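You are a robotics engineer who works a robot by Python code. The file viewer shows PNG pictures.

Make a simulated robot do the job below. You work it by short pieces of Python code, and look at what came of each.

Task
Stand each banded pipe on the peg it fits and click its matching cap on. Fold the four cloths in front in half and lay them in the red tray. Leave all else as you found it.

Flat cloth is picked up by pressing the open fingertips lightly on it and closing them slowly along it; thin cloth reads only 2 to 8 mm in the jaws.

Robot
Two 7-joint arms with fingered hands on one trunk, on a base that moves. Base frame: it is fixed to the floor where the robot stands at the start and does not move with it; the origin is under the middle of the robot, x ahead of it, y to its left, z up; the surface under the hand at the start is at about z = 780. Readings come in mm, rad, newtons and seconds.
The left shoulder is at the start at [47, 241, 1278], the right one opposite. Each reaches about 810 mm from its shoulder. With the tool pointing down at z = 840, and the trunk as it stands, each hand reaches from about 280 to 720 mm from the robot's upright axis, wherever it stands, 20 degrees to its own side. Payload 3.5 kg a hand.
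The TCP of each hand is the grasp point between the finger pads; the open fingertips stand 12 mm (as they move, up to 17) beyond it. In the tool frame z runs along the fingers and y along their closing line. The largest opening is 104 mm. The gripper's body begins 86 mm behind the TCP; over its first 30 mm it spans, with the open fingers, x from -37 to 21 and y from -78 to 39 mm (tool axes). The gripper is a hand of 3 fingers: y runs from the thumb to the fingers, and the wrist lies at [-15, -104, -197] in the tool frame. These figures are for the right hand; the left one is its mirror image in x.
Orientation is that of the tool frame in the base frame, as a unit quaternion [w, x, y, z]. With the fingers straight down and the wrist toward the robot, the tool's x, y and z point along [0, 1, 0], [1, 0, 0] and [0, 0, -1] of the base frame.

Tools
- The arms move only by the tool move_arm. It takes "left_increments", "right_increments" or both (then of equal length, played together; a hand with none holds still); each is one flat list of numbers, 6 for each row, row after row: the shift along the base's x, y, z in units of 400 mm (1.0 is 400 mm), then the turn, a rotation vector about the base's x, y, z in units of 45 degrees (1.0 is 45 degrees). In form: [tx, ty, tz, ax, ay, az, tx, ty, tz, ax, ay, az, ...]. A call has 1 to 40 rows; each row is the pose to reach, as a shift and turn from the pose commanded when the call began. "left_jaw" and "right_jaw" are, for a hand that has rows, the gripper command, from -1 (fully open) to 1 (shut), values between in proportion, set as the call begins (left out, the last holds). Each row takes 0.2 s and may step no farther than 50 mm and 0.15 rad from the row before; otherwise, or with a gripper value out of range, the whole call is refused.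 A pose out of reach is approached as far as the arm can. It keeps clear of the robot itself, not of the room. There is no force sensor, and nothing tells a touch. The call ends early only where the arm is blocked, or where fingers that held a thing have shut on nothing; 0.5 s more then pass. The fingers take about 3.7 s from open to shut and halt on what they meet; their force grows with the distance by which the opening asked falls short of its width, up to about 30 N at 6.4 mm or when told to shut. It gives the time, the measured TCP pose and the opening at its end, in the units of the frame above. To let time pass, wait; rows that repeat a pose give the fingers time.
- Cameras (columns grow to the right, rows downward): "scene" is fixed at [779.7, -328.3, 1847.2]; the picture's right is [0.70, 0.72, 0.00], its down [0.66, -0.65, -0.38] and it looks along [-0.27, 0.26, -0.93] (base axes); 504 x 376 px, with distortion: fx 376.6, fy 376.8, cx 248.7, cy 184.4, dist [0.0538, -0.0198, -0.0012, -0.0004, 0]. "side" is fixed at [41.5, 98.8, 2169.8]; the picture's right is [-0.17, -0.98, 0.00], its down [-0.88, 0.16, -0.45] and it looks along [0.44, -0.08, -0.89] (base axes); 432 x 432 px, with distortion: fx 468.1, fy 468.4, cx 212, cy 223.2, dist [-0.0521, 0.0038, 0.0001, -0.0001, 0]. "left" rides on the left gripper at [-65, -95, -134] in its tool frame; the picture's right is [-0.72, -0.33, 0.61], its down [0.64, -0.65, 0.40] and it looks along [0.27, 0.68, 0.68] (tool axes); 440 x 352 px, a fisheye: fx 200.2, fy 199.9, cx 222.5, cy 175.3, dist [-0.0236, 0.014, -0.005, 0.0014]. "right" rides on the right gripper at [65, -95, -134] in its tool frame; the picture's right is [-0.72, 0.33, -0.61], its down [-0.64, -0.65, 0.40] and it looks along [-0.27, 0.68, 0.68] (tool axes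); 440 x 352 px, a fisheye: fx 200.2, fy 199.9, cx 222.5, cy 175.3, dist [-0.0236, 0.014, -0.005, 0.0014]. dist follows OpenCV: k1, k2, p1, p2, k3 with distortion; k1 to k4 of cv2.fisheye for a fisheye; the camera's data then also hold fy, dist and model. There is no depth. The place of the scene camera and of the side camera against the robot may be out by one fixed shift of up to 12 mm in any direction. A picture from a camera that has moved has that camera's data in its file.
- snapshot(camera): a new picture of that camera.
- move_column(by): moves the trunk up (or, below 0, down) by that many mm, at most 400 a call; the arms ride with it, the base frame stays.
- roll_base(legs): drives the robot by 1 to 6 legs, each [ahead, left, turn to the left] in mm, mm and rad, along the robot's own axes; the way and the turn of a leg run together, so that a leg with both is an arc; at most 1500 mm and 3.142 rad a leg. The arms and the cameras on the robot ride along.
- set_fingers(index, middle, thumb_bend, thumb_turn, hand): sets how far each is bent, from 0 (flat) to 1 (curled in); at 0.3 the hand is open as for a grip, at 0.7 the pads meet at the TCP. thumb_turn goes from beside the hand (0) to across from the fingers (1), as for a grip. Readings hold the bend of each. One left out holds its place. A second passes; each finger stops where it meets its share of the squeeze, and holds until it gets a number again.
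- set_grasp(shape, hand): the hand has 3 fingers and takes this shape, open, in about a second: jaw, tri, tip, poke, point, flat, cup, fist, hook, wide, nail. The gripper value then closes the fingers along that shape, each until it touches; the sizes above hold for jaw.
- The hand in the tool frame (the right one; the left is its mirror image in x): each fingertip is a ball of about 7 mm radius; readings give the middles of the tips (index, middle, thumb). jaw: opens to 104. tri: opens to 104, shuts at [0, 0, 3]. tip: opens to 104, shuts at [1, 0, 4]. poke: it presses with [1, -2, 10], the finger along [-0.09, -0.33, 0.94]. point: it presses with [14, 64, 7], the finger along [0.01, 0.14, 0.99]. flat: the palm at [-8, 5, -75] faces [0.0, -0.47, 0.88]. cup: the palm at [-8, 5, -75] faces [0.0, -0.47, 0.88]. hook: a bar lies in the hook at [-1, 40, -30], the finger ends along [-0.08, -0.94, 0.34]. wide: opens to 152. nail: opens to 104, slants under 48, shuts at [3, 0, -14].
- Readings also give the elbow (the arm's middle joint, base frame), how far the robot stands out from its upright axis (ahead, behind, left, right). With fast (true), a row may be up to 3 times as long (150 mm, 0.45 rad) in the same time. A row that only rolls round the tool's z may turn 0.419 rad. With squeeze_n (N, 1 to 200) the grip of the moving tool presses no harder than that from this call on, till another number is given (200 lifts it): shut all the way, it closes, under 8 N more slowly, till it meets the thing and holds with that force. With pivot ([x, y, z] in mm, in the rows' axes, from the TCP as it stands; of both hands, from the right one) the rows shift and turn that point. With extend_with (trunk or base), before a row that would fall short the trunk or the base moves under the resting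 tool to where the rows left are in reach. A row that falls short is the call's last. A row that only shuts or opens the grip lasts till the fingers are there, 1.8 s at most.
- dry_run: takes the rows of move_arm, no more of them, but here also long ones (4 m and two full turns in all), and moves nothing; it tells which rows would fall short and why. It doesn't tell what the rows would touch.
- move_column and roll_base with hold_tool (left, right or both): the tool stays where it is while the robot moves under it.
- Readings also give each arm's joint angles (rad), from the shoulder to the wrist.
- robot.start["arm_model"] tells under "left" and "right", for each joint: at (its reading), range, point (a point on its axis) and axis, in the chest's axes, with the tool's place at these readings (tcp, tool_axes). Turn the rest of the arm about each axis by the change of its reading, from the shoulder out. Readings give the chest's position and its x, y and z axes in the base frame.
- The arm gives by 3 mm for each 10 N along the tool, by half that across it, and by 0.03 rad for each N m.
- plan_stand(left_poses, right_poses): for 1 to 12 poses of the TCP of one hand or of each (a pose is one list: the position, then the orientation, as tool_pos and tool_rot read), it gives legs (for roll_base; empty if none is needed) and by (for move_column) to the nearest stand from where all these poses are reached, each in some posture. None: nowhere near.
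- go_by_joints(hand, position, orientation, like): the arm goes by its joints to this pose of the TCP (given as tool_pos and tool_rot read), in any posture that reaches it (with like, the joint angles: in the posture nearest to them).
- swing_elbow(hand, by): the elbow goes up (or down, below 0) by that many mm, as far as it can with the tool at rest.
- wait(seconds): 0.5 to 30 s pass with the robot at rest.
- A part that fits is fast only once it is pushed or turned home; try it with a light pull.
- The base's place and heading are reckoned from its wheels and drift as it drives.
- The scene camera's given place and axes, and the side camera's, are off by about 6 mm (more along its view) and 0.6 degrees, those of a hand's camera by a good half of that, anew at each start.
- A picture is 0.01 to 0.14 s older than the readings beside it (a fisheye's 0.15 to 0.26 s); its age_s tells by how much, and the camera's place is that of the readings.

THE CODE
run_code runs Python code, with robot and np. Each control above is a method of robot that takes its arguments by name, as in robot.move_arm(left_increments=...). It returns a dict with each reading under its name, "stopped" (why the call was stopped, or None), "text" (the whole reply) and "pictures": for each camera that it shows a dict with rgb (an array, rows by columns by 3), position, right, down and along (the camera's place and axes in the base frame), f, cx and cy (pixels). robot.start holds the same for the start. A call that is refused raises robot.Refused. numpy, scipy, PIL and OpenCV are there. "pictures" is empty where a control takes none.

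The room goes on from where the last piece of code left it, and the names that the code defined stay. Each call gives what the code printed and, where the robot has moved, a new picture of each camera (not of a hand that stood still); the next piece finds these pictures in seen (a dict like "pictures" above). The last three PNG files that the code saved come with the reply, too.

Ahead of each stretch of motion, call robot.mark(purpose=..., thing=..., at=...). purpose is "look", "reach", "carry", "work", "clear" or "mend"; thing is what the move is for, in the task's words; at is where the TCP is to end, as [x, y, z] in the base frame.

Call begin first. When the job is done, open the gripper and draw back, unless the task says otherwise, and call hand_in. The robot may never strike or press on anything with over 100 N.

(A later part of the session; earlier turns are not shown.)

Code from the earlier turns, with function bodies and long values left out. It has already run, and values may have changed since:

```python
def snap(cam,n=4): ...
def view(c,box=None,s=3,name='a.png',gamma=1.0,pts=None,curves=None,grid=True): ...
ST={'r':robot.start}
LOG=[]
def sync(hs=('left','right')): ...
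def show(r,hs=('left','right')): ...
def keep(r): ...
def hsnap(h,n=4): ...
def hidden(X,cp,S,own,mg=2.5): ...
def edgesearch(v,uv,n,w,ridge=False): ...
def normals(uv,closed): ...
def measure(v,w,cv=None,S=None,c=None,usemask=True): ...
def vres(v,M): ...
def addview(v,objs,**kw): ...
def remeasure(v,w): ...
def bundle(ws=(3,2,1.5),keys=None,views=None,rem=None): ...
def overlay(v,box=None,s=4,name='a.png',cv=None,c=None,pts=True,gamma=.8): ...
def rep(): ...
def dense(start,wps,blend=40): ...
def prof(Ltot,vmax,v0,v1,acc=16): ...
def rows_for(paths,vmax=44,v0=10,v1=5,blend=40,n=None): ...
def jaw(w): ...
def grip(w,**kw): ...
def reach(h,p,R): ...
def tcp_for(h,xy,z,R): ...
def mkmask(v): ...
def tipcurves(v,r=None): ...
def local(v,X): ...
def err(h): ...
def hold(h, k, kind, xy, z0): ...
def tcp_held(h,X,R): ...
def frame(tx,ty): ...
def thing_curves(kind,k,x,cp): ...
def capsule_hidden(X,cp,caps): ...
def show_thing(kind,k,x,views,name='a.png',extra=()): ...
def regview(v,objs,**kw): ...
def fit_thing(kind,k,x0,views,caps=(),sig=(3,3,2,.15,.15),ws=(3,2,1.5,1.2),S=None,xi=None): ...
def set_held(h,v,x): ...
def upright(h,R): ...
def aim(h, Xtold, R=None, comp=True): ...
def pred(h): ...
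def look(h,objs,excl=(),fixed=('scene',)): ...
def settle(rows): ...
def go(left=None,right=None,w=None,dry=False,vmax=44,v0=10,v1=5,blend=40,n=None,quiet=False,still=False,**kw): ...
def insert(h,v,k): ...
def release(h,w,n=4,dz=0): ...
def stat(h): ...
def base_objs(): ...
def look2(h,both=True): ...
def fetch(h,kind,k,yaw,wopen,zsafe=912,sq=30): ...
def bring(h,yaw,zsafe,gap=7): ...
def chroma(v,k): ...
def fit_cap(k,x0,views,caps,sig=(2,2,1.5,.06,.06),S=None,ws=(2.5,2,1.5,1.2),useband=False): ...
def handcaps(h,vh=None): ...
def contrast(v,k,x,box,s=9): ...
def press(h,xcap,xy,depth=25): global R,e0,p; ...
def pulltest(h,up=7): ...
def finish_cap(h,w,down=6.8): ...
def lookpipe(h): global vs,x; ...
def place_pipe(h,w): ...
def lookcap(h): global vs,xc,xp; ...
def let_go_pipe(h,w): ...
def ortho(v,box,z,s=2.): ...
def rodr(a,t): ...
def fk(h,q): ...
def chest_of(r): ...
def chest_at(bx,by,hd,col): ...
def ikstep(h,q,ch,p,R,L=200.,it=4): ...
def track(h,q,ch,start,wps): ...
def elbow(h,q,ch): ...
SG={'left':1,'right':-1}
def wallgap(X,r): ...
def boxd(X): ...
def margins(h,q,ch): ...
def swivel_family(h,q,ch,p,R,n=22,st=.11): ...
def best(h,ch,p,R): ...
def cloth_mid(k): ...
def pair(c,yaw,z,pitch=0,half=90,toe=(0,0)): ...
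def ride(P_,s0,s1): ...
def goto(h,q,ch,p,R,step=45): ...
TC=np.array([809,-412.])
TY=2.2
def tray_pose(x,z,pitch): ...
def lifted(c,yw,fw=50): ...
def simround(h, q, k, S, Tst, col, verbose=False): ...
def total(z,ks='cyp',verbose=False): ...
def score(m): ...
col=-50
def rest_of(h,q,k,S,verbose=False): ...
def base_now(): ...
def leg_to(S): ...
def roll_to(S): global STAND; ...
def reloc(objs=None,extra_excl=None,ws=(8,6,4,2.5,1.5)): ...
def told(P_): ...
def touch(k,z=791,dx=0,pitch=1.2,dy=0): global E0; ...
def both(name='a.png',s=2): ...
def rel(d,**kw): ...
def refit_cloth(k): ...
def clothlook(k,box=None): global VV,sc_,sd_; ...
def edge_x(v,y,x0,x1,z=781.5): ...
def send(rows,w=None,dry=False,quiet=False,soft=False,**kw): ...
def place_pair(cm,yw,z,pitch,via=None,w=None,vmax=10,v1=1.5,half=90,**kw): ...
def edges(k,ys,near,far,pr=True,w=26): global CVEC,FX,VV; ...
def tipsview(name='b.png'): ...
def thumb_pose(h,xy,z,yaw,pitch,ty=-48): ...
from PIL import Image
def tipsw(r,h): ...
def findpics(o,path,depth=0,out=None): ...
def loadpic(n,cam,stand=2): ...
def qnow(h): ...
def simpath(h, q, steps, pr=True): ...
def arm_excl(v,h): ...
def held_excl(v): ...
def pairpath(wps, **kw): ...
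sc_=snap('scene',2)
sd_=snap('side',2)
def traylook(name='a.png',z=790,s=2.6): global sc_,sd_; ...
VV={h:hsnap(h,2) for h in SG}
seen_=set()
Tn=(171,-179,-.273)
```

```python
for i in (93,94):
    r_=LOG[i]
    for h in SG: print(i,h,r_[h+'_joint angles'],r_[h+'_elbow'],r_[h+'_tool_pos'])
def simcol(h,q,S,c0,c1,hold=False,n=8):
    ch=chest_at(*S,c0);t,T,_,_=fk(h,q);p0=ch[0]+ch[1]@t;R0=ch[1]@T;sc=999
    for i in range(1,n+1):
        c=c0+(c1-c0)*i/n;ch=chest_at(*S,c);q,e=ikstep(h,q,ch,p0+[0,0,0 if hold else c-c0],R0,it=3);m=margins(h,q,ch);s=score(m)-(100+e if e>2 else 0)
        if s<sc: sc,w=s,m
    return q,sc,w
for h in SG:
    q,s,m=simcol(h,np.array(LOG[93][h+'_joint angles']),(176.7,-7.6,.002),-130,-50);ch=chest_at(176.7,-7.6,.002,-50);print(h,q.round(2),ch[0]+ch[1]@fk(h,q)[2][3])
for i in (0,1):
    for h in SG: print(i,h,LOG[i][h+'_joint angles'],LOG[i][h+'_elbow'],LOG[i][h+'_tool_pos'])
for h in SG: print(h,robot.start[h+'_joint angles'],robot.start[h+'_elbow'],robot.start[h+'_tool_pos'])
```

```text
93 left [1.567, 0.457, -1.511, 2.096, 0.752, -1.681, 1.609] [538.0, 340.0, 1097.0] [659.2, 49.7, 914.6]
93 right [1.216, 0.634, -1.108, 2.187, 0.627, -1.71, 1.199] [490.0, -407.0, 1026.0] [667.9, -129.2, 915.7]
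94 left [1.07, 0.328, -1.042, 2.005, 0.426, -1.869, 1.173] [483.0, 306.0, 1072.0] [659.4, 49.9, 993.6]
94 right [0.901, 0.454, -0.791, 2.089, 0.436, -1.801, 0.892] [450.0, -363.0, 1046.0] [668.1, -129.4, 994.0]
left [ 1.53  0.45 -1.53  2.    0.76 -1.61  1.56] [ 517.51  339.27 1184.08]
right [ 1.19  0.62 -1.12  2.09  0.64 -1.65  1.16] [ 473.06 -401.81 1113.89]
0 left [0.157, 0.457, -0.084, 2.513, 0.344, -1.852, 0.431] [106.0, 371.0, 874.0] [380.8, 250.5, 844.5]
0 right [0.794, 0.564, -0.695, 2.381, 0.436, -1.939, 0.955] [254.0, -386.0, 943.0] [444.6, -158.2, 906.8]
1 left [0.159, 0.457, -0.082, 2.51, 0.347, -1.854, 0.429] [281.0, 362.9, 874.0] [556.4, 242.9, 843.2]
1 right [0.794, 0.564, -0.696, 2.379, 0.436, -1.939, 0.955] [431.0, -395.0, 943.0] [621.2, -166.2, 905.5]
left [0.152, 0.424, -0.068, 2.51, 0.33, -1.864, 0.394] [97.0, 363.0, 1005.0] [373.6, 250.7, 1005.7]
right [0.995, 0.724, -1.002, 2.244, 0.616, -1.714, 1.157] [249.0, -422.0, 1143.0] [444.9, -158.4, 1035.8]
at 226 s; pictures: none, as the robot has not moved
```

```python
Tn=(171,-179,-.273)
def layrev(zend=803,xend=864): return [tray_pose(725,905,10),tray_pose(790,855,12),tray_pose(835,822,14),tray_pose(xend,zend,15)]
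def simtray(h,q,T2,c0=-50,c1=-130,pr=False,start=True):
    out=[]
    def st(nm,res):
        q,s,m=res;out.append(s)
        if pr: print('  ',h[0],nm,round(s),{k:round(float(v),2) for k,v in m.items()})
        return q
    if start:
        q=st('up',goto(h,q,chest_at(*T2,c0),*told(tray_pose(770,960,18)[h])))
        q=st('back',goto(h,q,chest_at(*T2,c0),*told(tray_pose(675,1010,10)[h])))
    q=st('col',simcol(h,q,T2,c0,c1))
    for P_ in layrev(): q=st('lay',goto(h,q,chest_at(*T2,c1),*told(P_[h])))
    q=st('up',goto(h,q,chest_at(*T2,c1),*told(tray_pose(835,880,15)[h])))
    q=st('back',goto(h,q,chest_at(*T2,c1),*told(pair([730,-385],-6,890,8)[h])))
    return min(out),q
for h in SG: simtray(h,qnow(h),Tn,pr=True)
h='right';ch=chest_at(*Tn,-50);t,T,P_,A_=fk(h,qnow(h));p=ch[0]+ch[1]@t;R=ch[1]@T
for q in sorted(swivel_family(h,qnow(h),ch,p,R,n=9,st=.1),key=lambda q:q[2]):
    print(q.round(2),(ch[0]+ch[1]@fk(h,q)[2][3]).round(0),[round(simtray(h,q,Tn,c1=c)[0]) for c in(-115,-130)])
```

```text
l up 40 {'wall': 240.16, 'body': 135.19, 'joint': 0.44, 'q2': 0.04, 'q4': 1.19, 'ez': 232.41}
   l back 10 {'wall': 240.38, 'body': 136.35, 'joint': 0.07, 'q2': 0.06, 'q4': 1.67, 'ez': 273.99}
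   l col -115 {'wall': 240.38, 'body': 128.48, 'joint': 0.0, 'q2': 0.06, 'q4': 1.76, 'ez': 184.52}
   l lay 14 {'wall': 240.47, 'body': 140.08, 'joint': 0.09, 'q2': 0.08, 'q4': 1.69, 'ez': 183.68}
   l lay 55 {'wall': 240.76, 'body': 157.71, 'joint': 0.46, 'q2': 0.1, 'q4': 1.34, 'ez': 174.99}
   l lay 43 {'wall': 240.9, 'body': 149.22, 'joint': 0.45, 'q2': 0.05, 'q4': 1.08, 'ez': 172.04}
   l lay 26 {'wall': 240.99, 'body': 139.44, 'joint': 0.39, 'q2': -0.01, 'q4': 0.86, 'ez': 173.69}
   l up 42 {'wall': 240.94, 'body': 151.26, 'joint': 0.45, 'q2': 0.05, 'q4': 1.06, 'ez': 182.53}
   l back 69 {'wall': 257.1, 'body': 169.31, 'joint': 0.47, 'q2': 0.16, 'q4': 1.39, 'ez': 188.25}
   r up 0 {'wall': 4.76, 'body': 158.36, 'joint': 0.67, 'q2': 0.27, 'q4': 1.42, 'ez': 180.64}
   r back -34 {'wall': -29.16, 'body': 181.82, 'joint': 0.54, 'q2': 0.41, 'q4': 1.84, 'ez': 179.68}
   r col -43 {'wall': -38.32, 'body': 184.29, 'joint': 0.49, 'q2': 0.43, 'q4': 1.96, 'ez': 89.82}
   r lay -35 {'wall': -30.28, 'body': 181.43, 'joint': 0.56, 'q2': 0.39, 'q4': 1.84, 'ez': 92.05}
   r lay -14 {'wall': -9.04, 'body': 168.64, 'joint': 0.7, 'q2': 0.3, 'q4': 1.54, 'ez': 97.57}
   r lay 10 {'wall': 15.31, 'body': 157.32, 'joint': 0.59, 'q2': 0.19, 'q4': 1.18, 'ez': 110.82}
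   r lay 26 {'wall': 30.59, 'body': 150.14, 'joint': 0.45, 'q2': 0.05, 'q4': 0.65, 'ez': 152.23}
   r up 11 {'wall': 15.85, 'body': 163.48, 'joint': 0.57, 'q2': 0.17, 'q4': 1.13, 'ez': 134.08}
   r back -2 {'wall': 2.73, 'body': 156.51, 'joint': 0.54, 'q2': 0.27, 'q4': 1.76, 'ez': 83.87}
[ 0.9   0.41 -1.    1.11  0.26 -0.37  0.67] [ 344. -579. 1036.] [-132, -135]
[ 0.88  0.4  -0.94  1.11  0.29 -0.38  0.6 ] [ 342. -575. 1031.] [-127, -129]
[ 0.85  0.38 -0.89  1.1   0.31 -0.38  0.52] [ 340. -570. 1027.] [-121, -122]
[ 0.83  0.36 -0.83  1.1   0.34 -0.39  0.45] [ 339. -566. 1022.] [-116, -115]
[ 0.81  0.34 -0.78  1.1   0.36 -0.4   0.37] [ 337. -560. 1017.] [-111, -105]
[ 0.79  0.32 -0.72  1.1   0.38 -0.41  0.3 ] [ 336. -555. 1013.] [-105, -95]
[ 0.77  0.3  -0.66  1.1   0.39 -0.43  0.23] [ 335. -549. 1008.] [-99, -84]
[ 0.75  0.27 -0.61  1.1   0.41 -0.44  0.15] [ 334. -542. 1004.] [-92, -71]
[ 0.73  0.25 -0.55  1.1   0.42 -0.45  0.08] [ 333. -535. 1000.] [-86, -58]
[ 0.72  0.22 -0.49  1.11  0.43 -0.47  0.01] [ 333. -528.  997.] [-80, -43]
[ 0.7   0.19 -0.43  1.11  0.44 -0.48 -0.06] [ 333. -520.  993.] [-79, -28]
[ 0.69  0.16 -0.37  1.11  0.44 -0.5  -0.13] [ 333. -512.  990.] [-79, -13]
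[ 0.68  0.12 -0.31  1.11  0.45 -0.51 -0.2 ] [ 333. -504.  988.] [-79, 3]
[ 0.67  0.09 -0.25  1.11  0.45 -0.53 -0.27] [ 334. -495.  986.] [-79, 19]
[ 0.66  0.06 -0.18  1.11  0.45 -0.55 -0.34] [ 335. -486.  984.] [-79, 17]
[ 0.65  0.02 -0.12  1.11  0.44 -0.56 -0.4 ] [ 337. -477.  983.] [-85, 12]
[ 0.65 -0.02 -0.06  1.11  0.44 -0.58 -0.47] [ 338. -468.  983.] [-92, 3]
[ 0.65 -0.05  0.    1.11  0.43 -0.6  -0.54] [ 341. -459.  983.] [-99, -11]
[ 0.65 -0.09  0.07  1.11  0.42 -0.62 -0.6 ] [ 343. -450.  984.] [-106, -26]
at 226 s; pictures: none, as the robot has not moved
```

```python
robot.mark(purpose='mend',thing='cream cloth',at=[690.,-507.,1000.])
r=keep(robot.swing_elbow(hand='right',by=-14));show(r,('right',));print([l for l in r['text'].split('\n') if 'elbow' in l or 'short' in l])
def layrev(zend=808,xend=864): return [tray_pose(730,897,18),tray_pose(790,857,15),tray_pose(835,826,13),tray_pose(xend,zend,12)]
def simtray(h,q,T2,c0=-50,c1=-130,pr=False,start=True):
    out=[]
    def st(nm,res):
        q,s,m=res;out.append(s)
        if pr: print('  ',h[0],nm,round(s),{k:round(float(v),2) for k,v in m.items()})
        return q
    if start:
        q=st('up',goto(h,q,chest_at(*T2,c0),*told(tray_pose(780,950,22)[h])))
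        q=st('back',goto(h,q,chest_at(*T2,c0),*told(tray_pose(685,1000,20)[h])))
    q=st('col',simcol(h,q,T2,c0,c1))
    for P_ in layrev(): q=st('lay',goto(h,q,chest_at(*T2,c1),*told(P_[h])))
    q=st('up',goto(h,q,chest_at(*T2,c1),*told(tray_pose(845,870,12)[h])))
    q=st('back',goto(h,q,chest_at(*T2,c1),*told(pair([730,-385],-6,890,8)[h])))
    return min(out),q
for h in SG: simtray(h,qnow(h),Tn,pr=True)
```

```text
right [ 792.2 -504.8  848.3] ypr [ 2.33 26.89  0.03] w 0.0 elb [332.0, -504.0, 990.0] q [ 0.68  0.13 -0.31  1.1   0.45 -0.52 -0.2 ] tips [[5.2, -3.2, 1.7], [-10.7, -2.0, 3.8], [0.8, -16.7, 4.1]]
t 227.3 base [169.1, -176.9, -0.271] chest [207.8, -189.1, 1230.7] out [720.0, 240.0, 290.0, 330.0]
['left_elbow: [526.0, -63.0, 1065.0]', 'right_elbow: [332.0, -504.0, 990.0]']
   l up 38 {'wall': 239.6, 'body': 133.02, 'joint': 0.43, 'q2': 0.03, 'q4': 1.16, 'ez': 230.76}
   l back 16 {'wall': 240.32, 'body': 131.17, 'joint': 0.09, 'q2': 0.07, 'q4': 1.69, 'ez': 264.62}
   l col -9 {'wall': 240.32, 'body': 121.91, 'joint': 0.01, 'q2': 0.07, 'q4': 1.78, 'ez': 175.24}
   l lay 18 {'wall': 240.41, 'body': 134.41, 'joint': 0.1, 'q2': 0.09, 'q4': 1.71, 'ez': 174.63}
   l lay 56 {'wall': 240.73, 'body': 157.86, 'joint': 0.45, 'q2': 0.1, 'q4': 1.36, 'ez': 172.99}
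   l lay 43 {'wall': 240.91, 'body': 150.08, 'joint': 0.45, 'q2': 0.05, 'q4': 1.08, 'ez': 174.97}
   l lay 25 {'wall': 241.02, 'body': 140.17, 'joint': 0.38, 'q2': -0.02, 'q4': 0.84, 'ez': 180.08}
   l up 37 {'wall': 240.99, 'body': 149.41, 'joint': 0.43, 'q2': 0.03, 'q4': 0.99, 'ez': 187.59}
   l back 67 {'wall': 256.99, 'body': 168.21, 'joint': 0.51, 'q2': 0.15, 'q4': 1.34, 'ez': 189.64}
   r up 25 {'wall': 29.67, 'body': 113.12, 'joint': 0.53, 'q2': 0.13, 'q4': 1.23, 'ez': 144.86}
   r back 14 {'wall': 19.07, 'body': 133.21, 'joint': 0.62, 'q2': 0.25, 'q4': 1.9, 'ez': 137.2}
   r col 8 {'wall': 13.09, 'body': 136.08, 'joint': 0.51, 'q2': 0.26, 'q4': 2.01, 'ez': 47.22}
   r lay 12 {'wall': 17.15, 'body': 134.88, 'joint': 0.62, 'q2': 0.24, 'q4': 1.89, 'ez': 52.58}
   r lay 23 {'wall': 27.89, 'body': 134.16, 'joint': 0.57, 'q2': 0.17, 'q4': 1.59, 'ez': 69.64}
   r lay 25 {'wall': 30.42, 'body': 137.43, 'joint': 0.49, 'q2': 0.09, 'q4': 1.2, 'ez': 98.53}
   r lay 19 {'wall': 30.63, 'body': 145.33, 'joint': 0.38, 'q2': -0.02, 'q4': 0.58, 'ez': 163.76}
   r up 26 {'wall': 30.55, 'body': 148.91, 'joint': 0.44, 'q2': 0.04, 'q4': 0.98, 'ez': 142.3}
   r back 36 {'wall': 40.97, 'body': 131.89, 'joint': 0.51, 'q2': 0.11, 'q4': 1.55, 'ez': 84.76}
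at 228 s; pictures: scene, side
```

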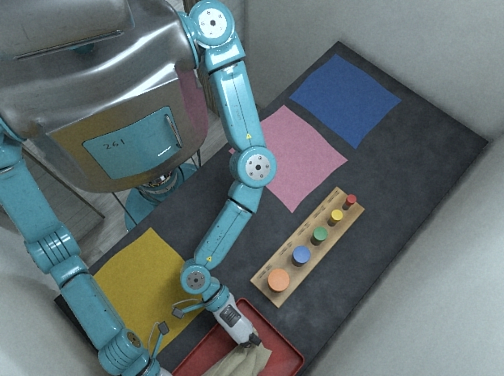

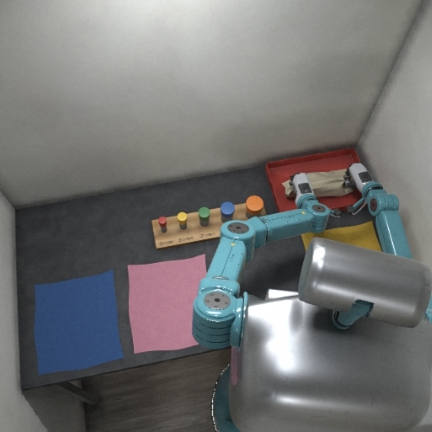

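```python
def colmove(by,hold=True):
    global col
    b=ST['r']['robot x, y, heading'];pred={h:simcol(h,qnow(h),b,col,col+by,hold)[0] for h in SG}
    r=keep(robot.move_column(by=by,**({'hold_tool':'both'} if hold else {})));show(r);col+=by
    for h in SG: print('  pred',h,pred[h].round(2),'err',err(h))
    sync();print([l for l in r['text'].split('\n') if 'short' in l or 'stop' in l]);return r
r=colmove(-30)
```

```text
left [ 784.6 -324.6  849.1] ypr [ 2.44 26.99 -0.08] w 0.0 elb [544.0, -51.0, 1041.0] q [ 1.16  0.04 -1.52  1.18 -0.08 -1.42  1.7 ] tips [[-6.8, 0.8, 4.2], [11.6, 0.8, 4.0], [-0.3, -13.7, 3.9]]
right [ 792.6 -504.6  849. ] ypr [ 2.22 26.99  0.13] w 0.0 elb [333.0, -503.0, 954.0] q [ 0.67  0.12 -0.26  1.26  0.39 -0.65 -0.17] tips [[5.2, -3.2, 1.7], [-10.7, -2.0, 3.8], [0.8, -16.7, 4.1]]
t 229.6 base [169.1, -176.9, -0.271] chest [215.8, -191.3, 1200.5] out [720.0, 240.0, 300.0, 330.0]
  pred left [ 1.16  0.04 -1.53  1.18 -0.08 -1.42  1.71] err [-0.35 -0.09  1.1 ]
  pred right [ 0.66  0.13 -0.28  1.27  0.39 -0.64 -0.14] err [ 0.08 -0.25  1.  ]
[]
at 230 s; pictures: scene, side
```

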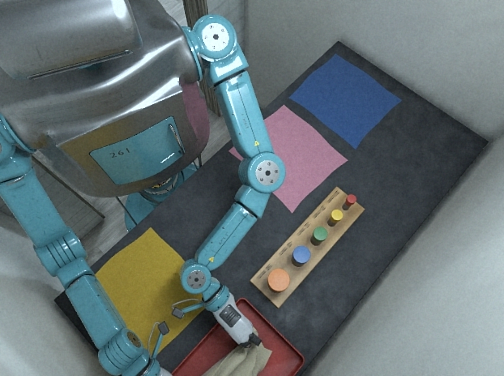

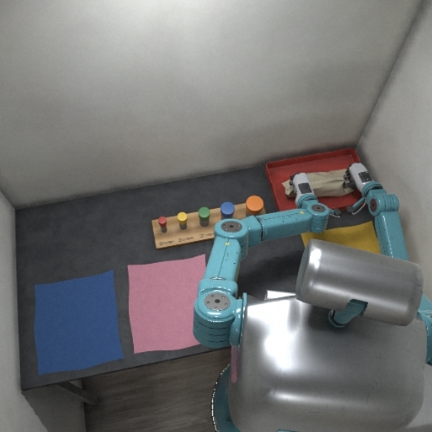

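```python
r=colmove(-50)
for pt in (20,30,38):
    print(pt)
    for h in SG:
        simpath(h,qnow(h),[('up',Tn,told(tray_pose(770,945,27)[h])),('back',Tn,told(tray_pose(705,962,pt)[h])),('back',Tn,told(tray_pose(680,950,pt)[h])),('dn',Tn,told(tray_pose(690,925,pt)[h]))])
```

```text
left [ 785.6 -324.6  848.6] ypr [ 2.44 26.99 -0.08] w 0.0 elb [572.0, -41.0, 1005.0] q [ 1.25  0.1  -1.48  1.39 -0.04 -1.57  1.63] tips [[-6.8, 0.8, 4.2], [11.6, 0.8, 4.0], [-0.3, -13.7, 3.9]]
right [ 792.8 -505.   848.9] ypr [ 2.31 27.01  0.11] w 0.0 elb [342.0, -509.0, 901.0] q [ 0.69  0.13 -0.23  1.47  0.34 -0.83 -0.1 ] tips [[5.2, -3.2, 1.7], [-10.7, -2.0, 3.8], [0.8, -16.7, 4.1]]
t 231.2 base [169.1, -176.9, -0.271] chest [230.9, -195.4, 1151.7] out [720.0, 240.0, 300.0, 330.0]
  pred left [ 1.24  0.1  -1.47  1.39 -0.04 -1.57  1.63] err [ 1.   0.  -0.5]
  pred right [ 0.69  0.13 -0.23  1.48  0.34 -0.84 -0.1 ] err [ 0.2 -0.4 -0.1]
[]
20
   l up 55 {'wall': 240.56, 'body': 150.8, 'joint': 0.22, 'q2': 0.12, 'q4': 1.6, 'ez': 196.37}
   l back -10 {'wall': 240.39, 'body': 129.99, 'joint': 0.01, 'q2': 0.07, 'q4': 1.76, 'ez': 196.39}
   l back -128 {'wall': 240.33, 'body': 113.16, 'joint': 0.0, 'q2': 0.05, 'q4': 1.81, 'ez': 187.04}
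   l dn -7 {'wall': 240.34, 'body': 124.07, 'joint': 0.02, 'q2': 0.07, 'q4': 1.77, 'ez': 177.12}
   r up 24 {'wall': 28.83, 'body': 119.01, 'joint': 0.53, 'q2': 0.13, 'q4': 1.57, 'ez': 57.15}
   r back 13 {'wall': 17.68, 'body': 140.37, 'joint': 0.54, 'q2': 0.2, 'q4': 1.95, 'ez': 67.62}
   r back 12 {'wall': 16.57, 'body': 135.83, 'joint': 0.46, 'q2': 0.23, 'q4': 2.05, 'ez': 53.93}
   r dn 17 {'wall': 22.27, 'body': 129.09, 'joint': 0.52, 'q2': 0.22, 'q4': 1.99, 'ez': 47.56}
30
   l up 55 {'wall': 240.56, 'body': 150.8, 'joint': 0.22, 'q2': 0.12, 'q4': 1.6, 'ez': 196.37}
   l back -115 {'wall': 240.31, 'body': 118.24, 'joint': 0.0, 'q2': 0.07, 'q4': 1.79, 'ez': 192.6}
   l back -134 {'wall': 240.3, 'body': 96.39, 'joint': 0.0, 'q2': 0.04, 'q4': 1.84, 'ez': 182.61}
   l dn -12 {'wall': 240.25, 'body': 110.76, 'joint': 0.0, 'q2': 0.06, 'q4': 1.79, 'ez': 172.27}
   r up 24 {'wall': 28.83, 'body': 119.01, 'joint': 0.53, 'q2': 0.13, 'q4': 1.57, 'ez': 57.15}
   r back 20 {'wall': 24.66, 'body': 126.57, 'joint': 0.48, 'q2': 0.21, 'q4': 2.03, 'ez': 45.81}
   r back 15 {'wall': 24.58, 'body': 122.75, 'joint': 0.4, 'q2': 0.24, 'q4': 2.12, 'ez': 34.66}
   r dn 10 {'wall': 29.85, 'body': 116.12, 'joint': 0.46, 'q2': 0.23, 'q4': 2.05, 'ez': 29.96}
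38
   l up 55 {'wall': 240.56, 'body': 150.8, 'joint': 0.22, 'q2': 0.12, 'q4': 1.6, 'ez': 196.37}
   l back -120 {'wall': 240.26, 'body': 109.32, 'joint': 0.0, 'q2': 0.06, 'q4': 1.8, 'ez': 189.35}
   l back -140 {'wall': 240.3, 'body': 87.19, 'joint': 0.0, 'q2': 0.03, 'q4': 1.83, 'ez': 177.72}
   l dn -119 {'wall': 240.21, 'body': 101.83, 'joint': 0.0, 'q2': 0.05, 'q4': 1.78, 'ez': 166.22}
   r up 24 {'wall': 28.83, 'body': 119.01, 'joint': 0.53, 'q2': 0.13, 'q4': 1.57, 'ez': 57.15}
   r back 12 {'wall': 29.85, 'body': 115.49, 'joint': 0.45, 'q2': 0.21, 'q4': 2.06, 'ez': 31.79}
   r back 3 {'wall': 29.77, 'body': 113.28, 'joint': 0.37, 'q2': 0.24, 'q4': 2.14, 'ez': 22.96}
   r dn 0 {'wall': 29.8, 'body': 107.73, 'joint': 0.45, 'q2': 0.23, 'q4': 2.07, 'ez': 19.79}
at 231 s; pictures: scene, side
```

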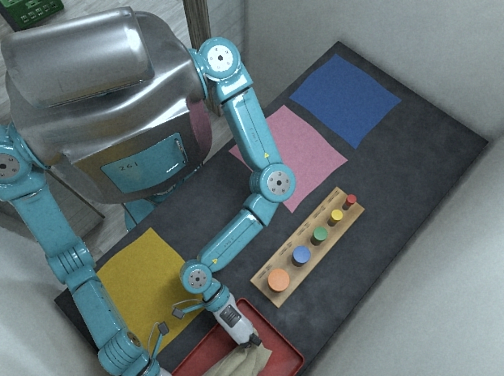

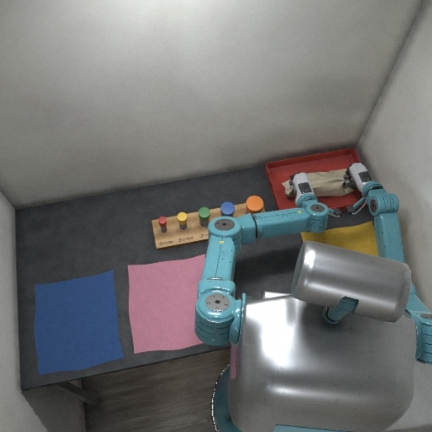

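```python
for pt in (0,6,12):
    print(pt)
    for h in SG:
        simpath(h,qnow(h),[('up',Tn,told(tray_pose(770,945,18)[h])),('back',Tn,told(tray_pose(710,958,pt)[h])),('back',Tn,told(tray_pose(682,950,pt)[h])),('dn',Tn,told(tray_pose(692,922,pt)[h]))])
```

```text
0
   l up 58 {'wall': 240.63, 'body': 155.74, 'joint': 0.23, 'q2': 0.11, 'q4': 1.55, 'ez': 203.65}
   l back 3 {'wall': 240.62, 'body': 149.91, 'joint': 0.05, 'q2': 0.06, 'q4': 1.58, 'ez': 208.17}
   l back -115 {'wall': 240.52, 'body': 141.52, 'joint': 0.0, 'q2': 0.05, 'q4': 1.66, 'ez': 197.94}
   l dn 8 {'wall': 240.56, 'body': 144.6, 'joint': 0.07, 'q2': 0.07, 'q4': 1.63, 'ez': 186.21}
   r up 24 {'wall': 28.84, 'body': 122.64, 'joint': 0.53, 'q2': 0.13, 'q4': 1.55, 'ez': 63.12}
   r back 12 {'wall': 16.61, 'body': 159.3, 'joint': 0.24, 'q2': 0.16, 'q4': 1.65, 'ez': 120.14}
   r back 8 {'wall': 12.79, 'body': 156.19, 'joint': 0.19, 'q2': 0.18, 'q4': 1.79, 'ez': 102.36}
   r dn 12 {'wall': 16.85, 'body': 150.47, 'joint': 0.28, 'q2': 0.18, 'q4': 1.74, 'ez': 93.02}
6
   l up 58 {'wall': 240.63, 'body': 155.74, 'joint': 0.23, 'q2': 0.11, 'q4': 1.55, 'ez': 203.65}
   l back 2 {'wall': 240.55, 'body': 145.58, 'joint': 0.05, 'q2': 0.07, 'q4': 1.64, 'ez': 204.74}
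   l back -118 {'wall': 240.46, 'body': 136.22, 'joint': 0.0, 'q2': 0.05, 'q4': 1.72, 'ez': 195.56}
   l dn 5 {'wall': 240.49, 'body': 140.08, 'joint': 0.06, 'q2': 0.07, 'q4': 1.68, 'ez': 183.98}
   r up 24 {'wall': 28.84, 'body': 122.64, 'joint': 0.53, 'q2': 0.13, 'q4': 1.55, 'ez': 63.12}
   r back 11 {'wall': 16.34, 'body': 154.3, 'joint': 0.32, 'q2': 0.17, 'q4': 1.75, 'ez': 103.31}
   r back 8 {'wall': 13.02, 'body': 150.82, 'joint': 0.28, 'q2': 0.2, 'q4': 1.88, 'ez': 87.03}
   r dn 13 {'wall': 17.66, 'body': 144.4, 'joint': 0.37, 'q2': 0.19, 'q4': 1.83, 'ez': 77.96}
12
   l up 58 {'wall': 240.63, 'body': 155.74, 'joint': 0.23, 'q2': 0.11, 'q4': 1.55, 'ez': 203.65}
   l back 0 {'wall': 240.48, 'body': 141.55, 'joint': 0.04, 'q2': 0.07, 'q4': 1.69, 'ez': 201.77}
   l back -121 {'wall': 240.4, 'body': 128.48, 'joint': 0.0, 'q2': 0.05, 'q4': 1.76, 'ez': 193.38}
   l dn 2 {'wall': 240.42, 'body': 134.5, 'joint': 0.05, 'q2': 0.08, 'q4': 1.73, 'ez': 181.94}
   r up 24 {'wall': 28.84, 'body': 122.64, 'joint': 0.53, 'q2': 0.13, 'q4': 1.55, 'ez': 63.12}
   r back 12 {'wall': 17.14, 'body': 148.23, 'joint': 0.42, 'q2': 0.18, 'q4': 1.84, 'ez': 87.28}
   r back 9 {'wall': 14.32, 'body': 144.53, 'joint': 0.38, 'q2': 0.21, 'q4': 1.96, 'ez': 72.37}
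   r dn 15 {'wall': 19.62, 'body': 137.51, 'joint': 0.48, 'q2': 0.2, 'q4': 1.9, 'ez': 63.85}
at 231 s; pictures: none, as the robot has not moved
```

```python
def tp(x,z,pitch,dyaw=0,dy=0,toe=(0,0)): return pair(TC+(x-809)*np.array([1,.0384])+[0,dy],TY+dyaw,z,pitch,toe=toe)
for dyw,toe in ((-5,0),(-5,-6),(-8,0),(0,-10)):
    print(dyw,toe)
    W_=[tp(770,945,18),tp(712,958,8,dyw,5,(toe,0)),tp(686,950,8,dyw,8,(toe,0)),tp(697,921,8,dyw/2,5,(toe/2,0))]
    for h in SG:
        simpath(h,qnow(h),[('go',Tn,told(P_[h])) for P_ in W_[1:]]+[('lay',Tn,told(P_[h])) for P_ in (tp(735,893,10),tp(868,808,12))][:2 if toe==-6 else 0])
```

```text
-5 0
   l go 26 {'wall': 256.59, 'body': 150.36, 'joint': 0.13, 'q2': 0.13, 'q4': 1.69, 'ez': 205.72}
   l go 7 {'wall': 259.5, 'body': 137.57, 'joint': 0.06, 'q2': 0.13, 'q4': 1.78, 'ez': 196.21}
   l go 20 {'wall': 251.12, 'body': 142.78, 'joint': 0.11, 'q2': 0.12, 'q4': 1.72, 'ez': 183.88}
   r go 25 {'wall': 30.37, 'body': 141.2, 'joint': 0.31, 'q2': 0.13, 'q4': 1.83, 'ez': 91.17}
   r go 25 {'wall': 29.56, 'body': 135.72, 'joint': 0.27, 'q2': 0.15, 'q4': 1.95, 'ez': 76.08}
   r go 25 {'wall': 29.86, 'body': 132.91, 'joint': 0.39, 'q2': 0.16, 'q4': 1.86, 'ez': 69.86}
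-5 -6
   l go 49 {'wall': 269.97, 'body': 150.82, 'joint': 0.2, 'q2': 0.18, 'q4': 1.73, 'ez': 208.03}
   l go 30 {'wall': 272.88, 'body': 138.02, 'joint': 0.14, 'q2': 0.17, 'q4': 1.82, 'ez': 199.05}
   l go 31 {'wall': 257.91, 'body': 142.77, 'joint': 0.14, 'q2': 0.14, 'q4': 1.74, 'ez': 186.47}
   l lay 56 {'wall': 240.59, 'body': 150.4, 'joint': 0.23, 'q2': 0.11, 'q4': 1.57, 'ez': 180.21}
   l lay 22 {'wall': 241.04, 'body': 138.88, 'joint': 0.37, 'q2': -0.03, 'q4': 0.81, 'ez': 181.44}
   r go 25 {'wall': 30.37, 'body': 141.2, 'joint': 0.31, 'q2': 0.13, 'q4': 1.83, 'ez': 91.17}
   r go 25 {'wall': 29.56, 'body': 135.72, 'joint': 0.27, 'q2': 0.15, 'q4': 1.95, 'ez': 76.08}
   r go 25 {'wall': 29.86, 'body': 132.91, 'joint': 0.39, 'q2': 0.16, 'q4': 1.86, 'ez': 69.86}
   r lay 25 {'wall': 30.19, 'body': 132.94, 'joint': 0.54, 'q2': 0.14, 'q4': 1.66, 'ez': 74.75}
   r lay 8 {'wall': 30.66, 'body': 144.51, 'joint': 0.35, 'q2': -0.05, 'q4': 0.5, 'ez': 173.12}
-8 0
   l go 41 {'wall': 262.81, 'body': 152.84, 'joint': 0.18, 'q2': 0.15, 'q4': 1.7, 'ez': 208.06}
   l go 23 {'wall': 265.72, 'body': 140.05, 'joint': 0.12, 'q2': 0.15, 'q4': 1.78, 'ez': 198.8}
   l go 28 {'wall': 254.4, 'body': 143.95, 'joint': 0.13, 'q2': 0.13, 'q4': 1.72, 'ez': 185.89}
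   r go 30 {'wall': 35.44, 'body': 115.32, 'joint': 0.52, 'q2': 0.12, 'q4': 1.62, 'ez': 55.42}
   r go 32 {'wall': 36.8, 'body': 129.39, 'joint': 0.25, 'q2': 0.13, 'q4': 1.98, 'ez': 72.56}
   r go 30 {'wall': 34.93, 'body': 128.43, 'joint': 0.38, 'q2': 0.14, 'q4': 1.88, 'ez': 67.49}
0 -10
   l go 38 {'wall': 268.08, 'body': 146.7, 'joint': 0.17, 'q2': 0.17, 'q4': 1.75, 'ez': 205.71}
   l go 19 {'wall': 270.99, 'body': 133.87, 'joint': 0.1, 'q2': 0.16, 'q4': 1.84, 'ez': 196.66}
   l go 26 {'wall': 256.85, 'body': 140.74, 'joint': 0.13, 'q2': 0.13, 'q4': 1.75, 'ez': 184.86}
   r go 15 {'wall': 19.75, 'body': 150.39, 'joint': 0.35, 'q2': 0.16, 'q4': 1.78, 'ez': 98.06}
   r go 13 {'wall': 18.31, 'body': 145.73, 'joint': 0.31, 'q2': 0.18, 'q4': 1.9, 'ez': 82.59}
   r go 17 {'wall': 21.73, 'body': 140.15, 'joint': 0.41, 'q2': 0.18, 'q4': 1.84, 'ez': 74.06}
at 231 s; pictures: none, as the robot has not moved
```

```python
robot.mark(purpose='mend',thing='cream cloth',at=[740.,-505.,893.])
r=pairpath([tp(780,945,18),tp(712,960,8,-8,5),tp(680,950,8,-8,8),tp(688,923,8,-6,5),tp(735,895,10,-1,0)],vmax=22,v0=8,v1=6,blend=14)
V=both();traylook('b.png')
```

```text
left [ 736.2 -326.2  894.9] ypr [1.34 9.98 0.45] w 0.0 elb [593.0, -37.0, 1045.0] q [ 1.39  0.12 -1.38  1.55  0.38 -1.74  1.54] tips [[-6.8, 0.8, 4.2], [11.6, 0.8, 4.0], [-0.3, -13.7, 3.9]]
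right [ 740.8 -505.9  894.1] ypr [ 1.55  9.82 -0.05] w 0.0 elb [363.0, -552.0, 932.0] q [ 0.84  0.26 -0.35  1.65  0.4  -1.37  0.12] tips [[5.2, -3.2, 1.7], [-10.7, -2.0, 3.8], [0.8, -16.7, 4.1]]
t 234.6 base [169.1, -176.9, -0.271] chest [231.4, -195.6, 1150.0] out [680.0, 240.0, 310.0, 370.0]
  err left [-0.33  0.37 -0.1 ] [0.44 0.03 0.01]
  err right [-0.16  0.61 -0.9 ] [-0.06  0.18  0.13]
at 235 s; pictures: scene, right, left, side, a.png, b.png
```

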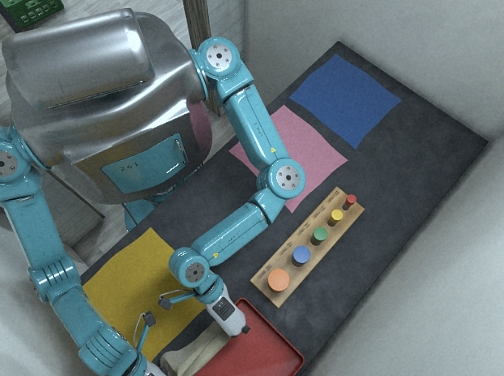

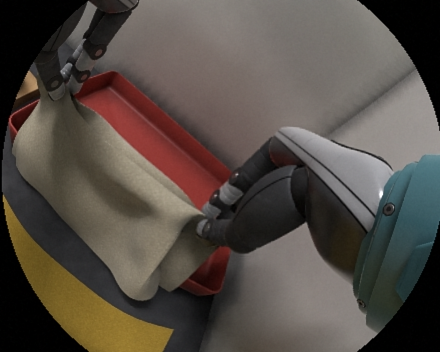

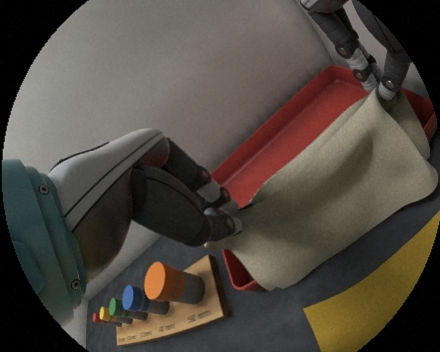

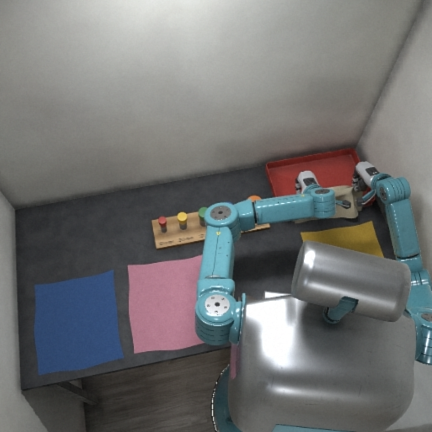

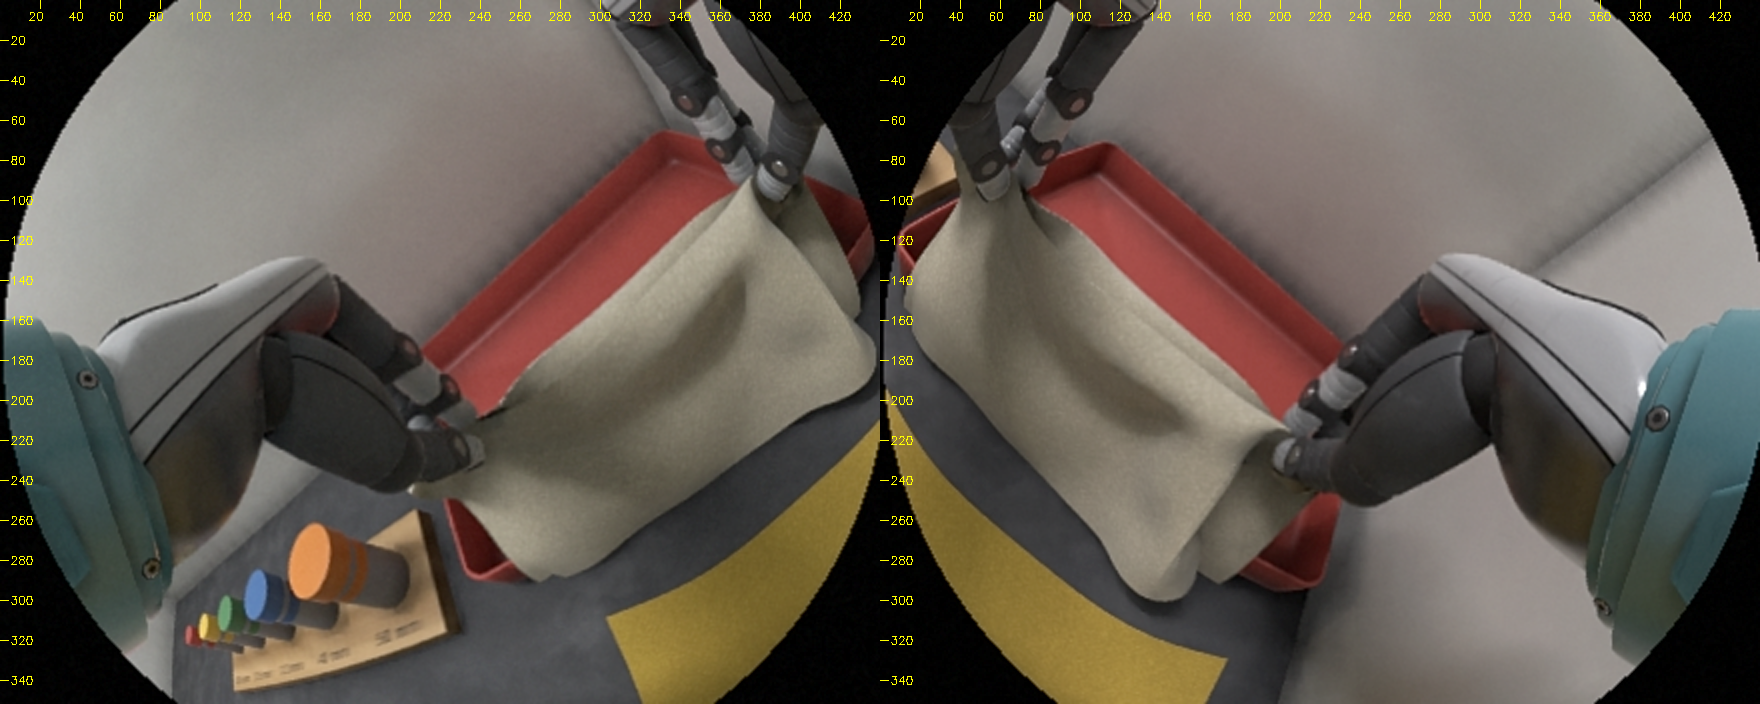

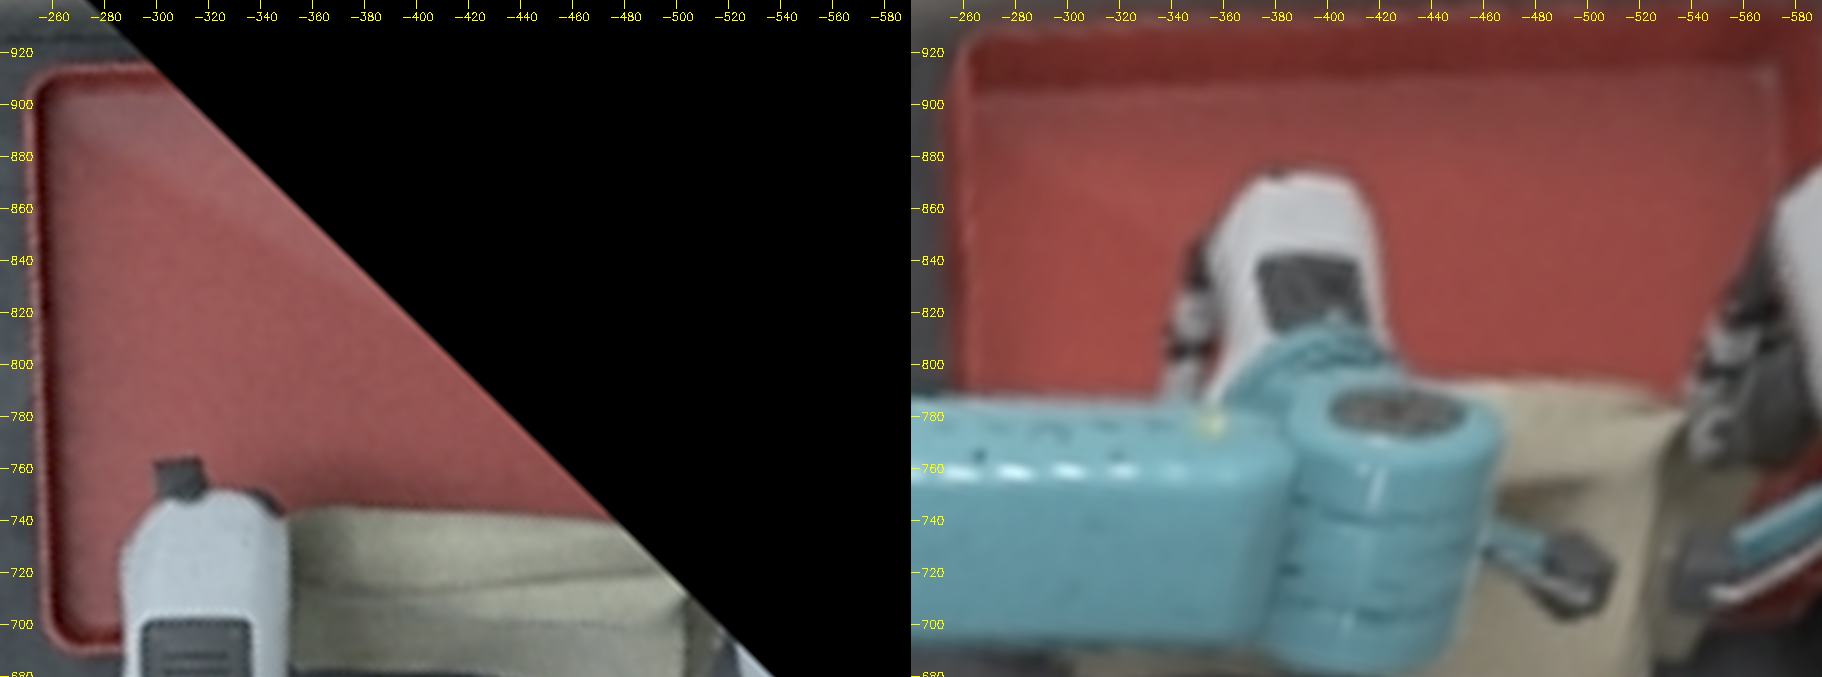

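```python
h='right';ch=chest_of(ST['r']);t,T,P_,A_=fk(h,qnow(h));p=ch[0]+ch[1]@t;R=ch[1]@T
for q in sorted(swivel_family(h,qnow(h),ch,p,R,n=10,st=.1),key=lambda q:q[2])[9:]:
    print(q.round(2),(ch[0]+ch[1]@fk(h,q)[2][3]).round(0),round(simpath(h,q,[('lay',Tn,told(P_[h])) for P_ in (tp(790,857,11),tp(835,826,12),tp(864,808,12))],pr=False)[0]))
```

```text
[ 0.86  0.3  -0.41  1.65  0.44 -1.35  0.17] [ 362. -564.  938.] -6
[ 0.85  0.26 -0.35  1.65  0.4  -1.37  0.12] [ 363. -552.  932.] 5
[ 0.83  0.21 -0.3   1.65  0.36 -1.39  0.07] [ 365. -539.  927.] 16
[ 0.81  0.16 -0.24  1.65  0.33 -1.41  0.02] [ 367. -526.  923.] 19
[ 0.8   0.11 -0.19  1.65  0.29 -1.43 -0.04] [ 370. -513.  920.] 18
[ 0.79  0.06 -0.14  1.65  0.25 -1.44 -0.09] [ 372. -499.  917.] 14
[ 0.79  0.01 -0.09  1.65  0.21 -1.45 -0.15] [ 375. -486.  916.] 9
[ 0.79 -0.04 -0.04  1.65  0.17 -1.46 -0.2 ] [ 378. -472.  916.] 5
[ 0.79 -0.09  0.01  1.65  0.13 -1.47 -0.25] [ 381. -458.  916.] 1
[ 0.79 -0.14  0.07  1.65  0.08 -1.48 -0.31] [ 384. -445.  918.] -7
[ 0.79 -0.2   0.12  1.65  0.04 -1.48 -0.36] [ 388. -432.  921.] -18
[ 0.8  -0.25  0.17  1.65  0.   -1.48 -0.42] [ 391. -419.  924.] -30
at 235 s; pictures: none, as the robot has not moved
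```

```python
r=keep(robot.swing_elbow(hand='right',by=-13));show(r,('right',));print(margins('right',qnow('right'),chest_of(r)))
assert ST['r']['right_elbow'][1]>-540
robot.mark(purpose='carry',thing='cream cloth',at=[868.,-501.,810.])
r=pairpath([tp(790,857,11),tp(835,828,12),tp(864,811,12)],vmax=14,v0=6,v1=3,blend=14,still=True)
V=both();traylook('b.png')
```

```text
right [ 740.5 -505.9  894.5] ypr [1.54 9.9  0.03] w 0.0 elb [366.0, -529.0, 924.0] q [ 0.82  0.17 -0.26  1.65  0.34 -1.4   0.03] tips [[5.2, -3.2, 1.7], [-10.7, -2.0, 3.8], [0.8, -16.7, 4.1]]
t 235.6 base [169.1, -176.9, -0.271] chest [231.1, -195.7, 1150.9] out [680.0, 240.0, 310.0, 350.0]
{'wall': np.float64(25.431626016942914), 'body': np.float64(140.0679645639654), 'joint': np.float64(0.57443), 'q2': np.float64(0.173), 'q4': np.float64(1.653), 'ez': np.float64(79.33275103503831)}
left [ 862.9 -321.4  810.7] ypr [ 2.19 11.85  0.1 ] w 0.0 elb [573.0, -79.1, 1035.0] q [ 1.35 -0.03 -1.4   0.81  0.31 -1.16  1.4 ] tips [[-6.8, 0.8, 4.2], [11.6, 0.8, 4.0], [-0.3, -13.7, 3.9]]
right [ 871.5 -500.5  810.3] ypr [ 2.46 12.18 -0.1 ] w 0.0 elb [453.0, -499.0, 1021.0] q [ 1.24  0.02 -0.54  0.52  0.56 -0.66 -0.12] tips [[5.2, -3.2, 1.7], [-10.7, -2.0, 3.8], [0.8, -16.7, 4.1]]
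t 238.6 base [169.1, -176.9, -0.271] chest [231.1, -195.6, 1151.0] out [800.0, 240.0, 300.0, 300.0]
  err left [-1.04 -0.21 -0.3 ] [ 0.09  0.15 -0.2 ]
  err right [-0.01  0.53 -0.7 ] [-0.09 -0.18  0.02]
at 239 s; pictures: scene, right, left, side, a.png, b.png
```

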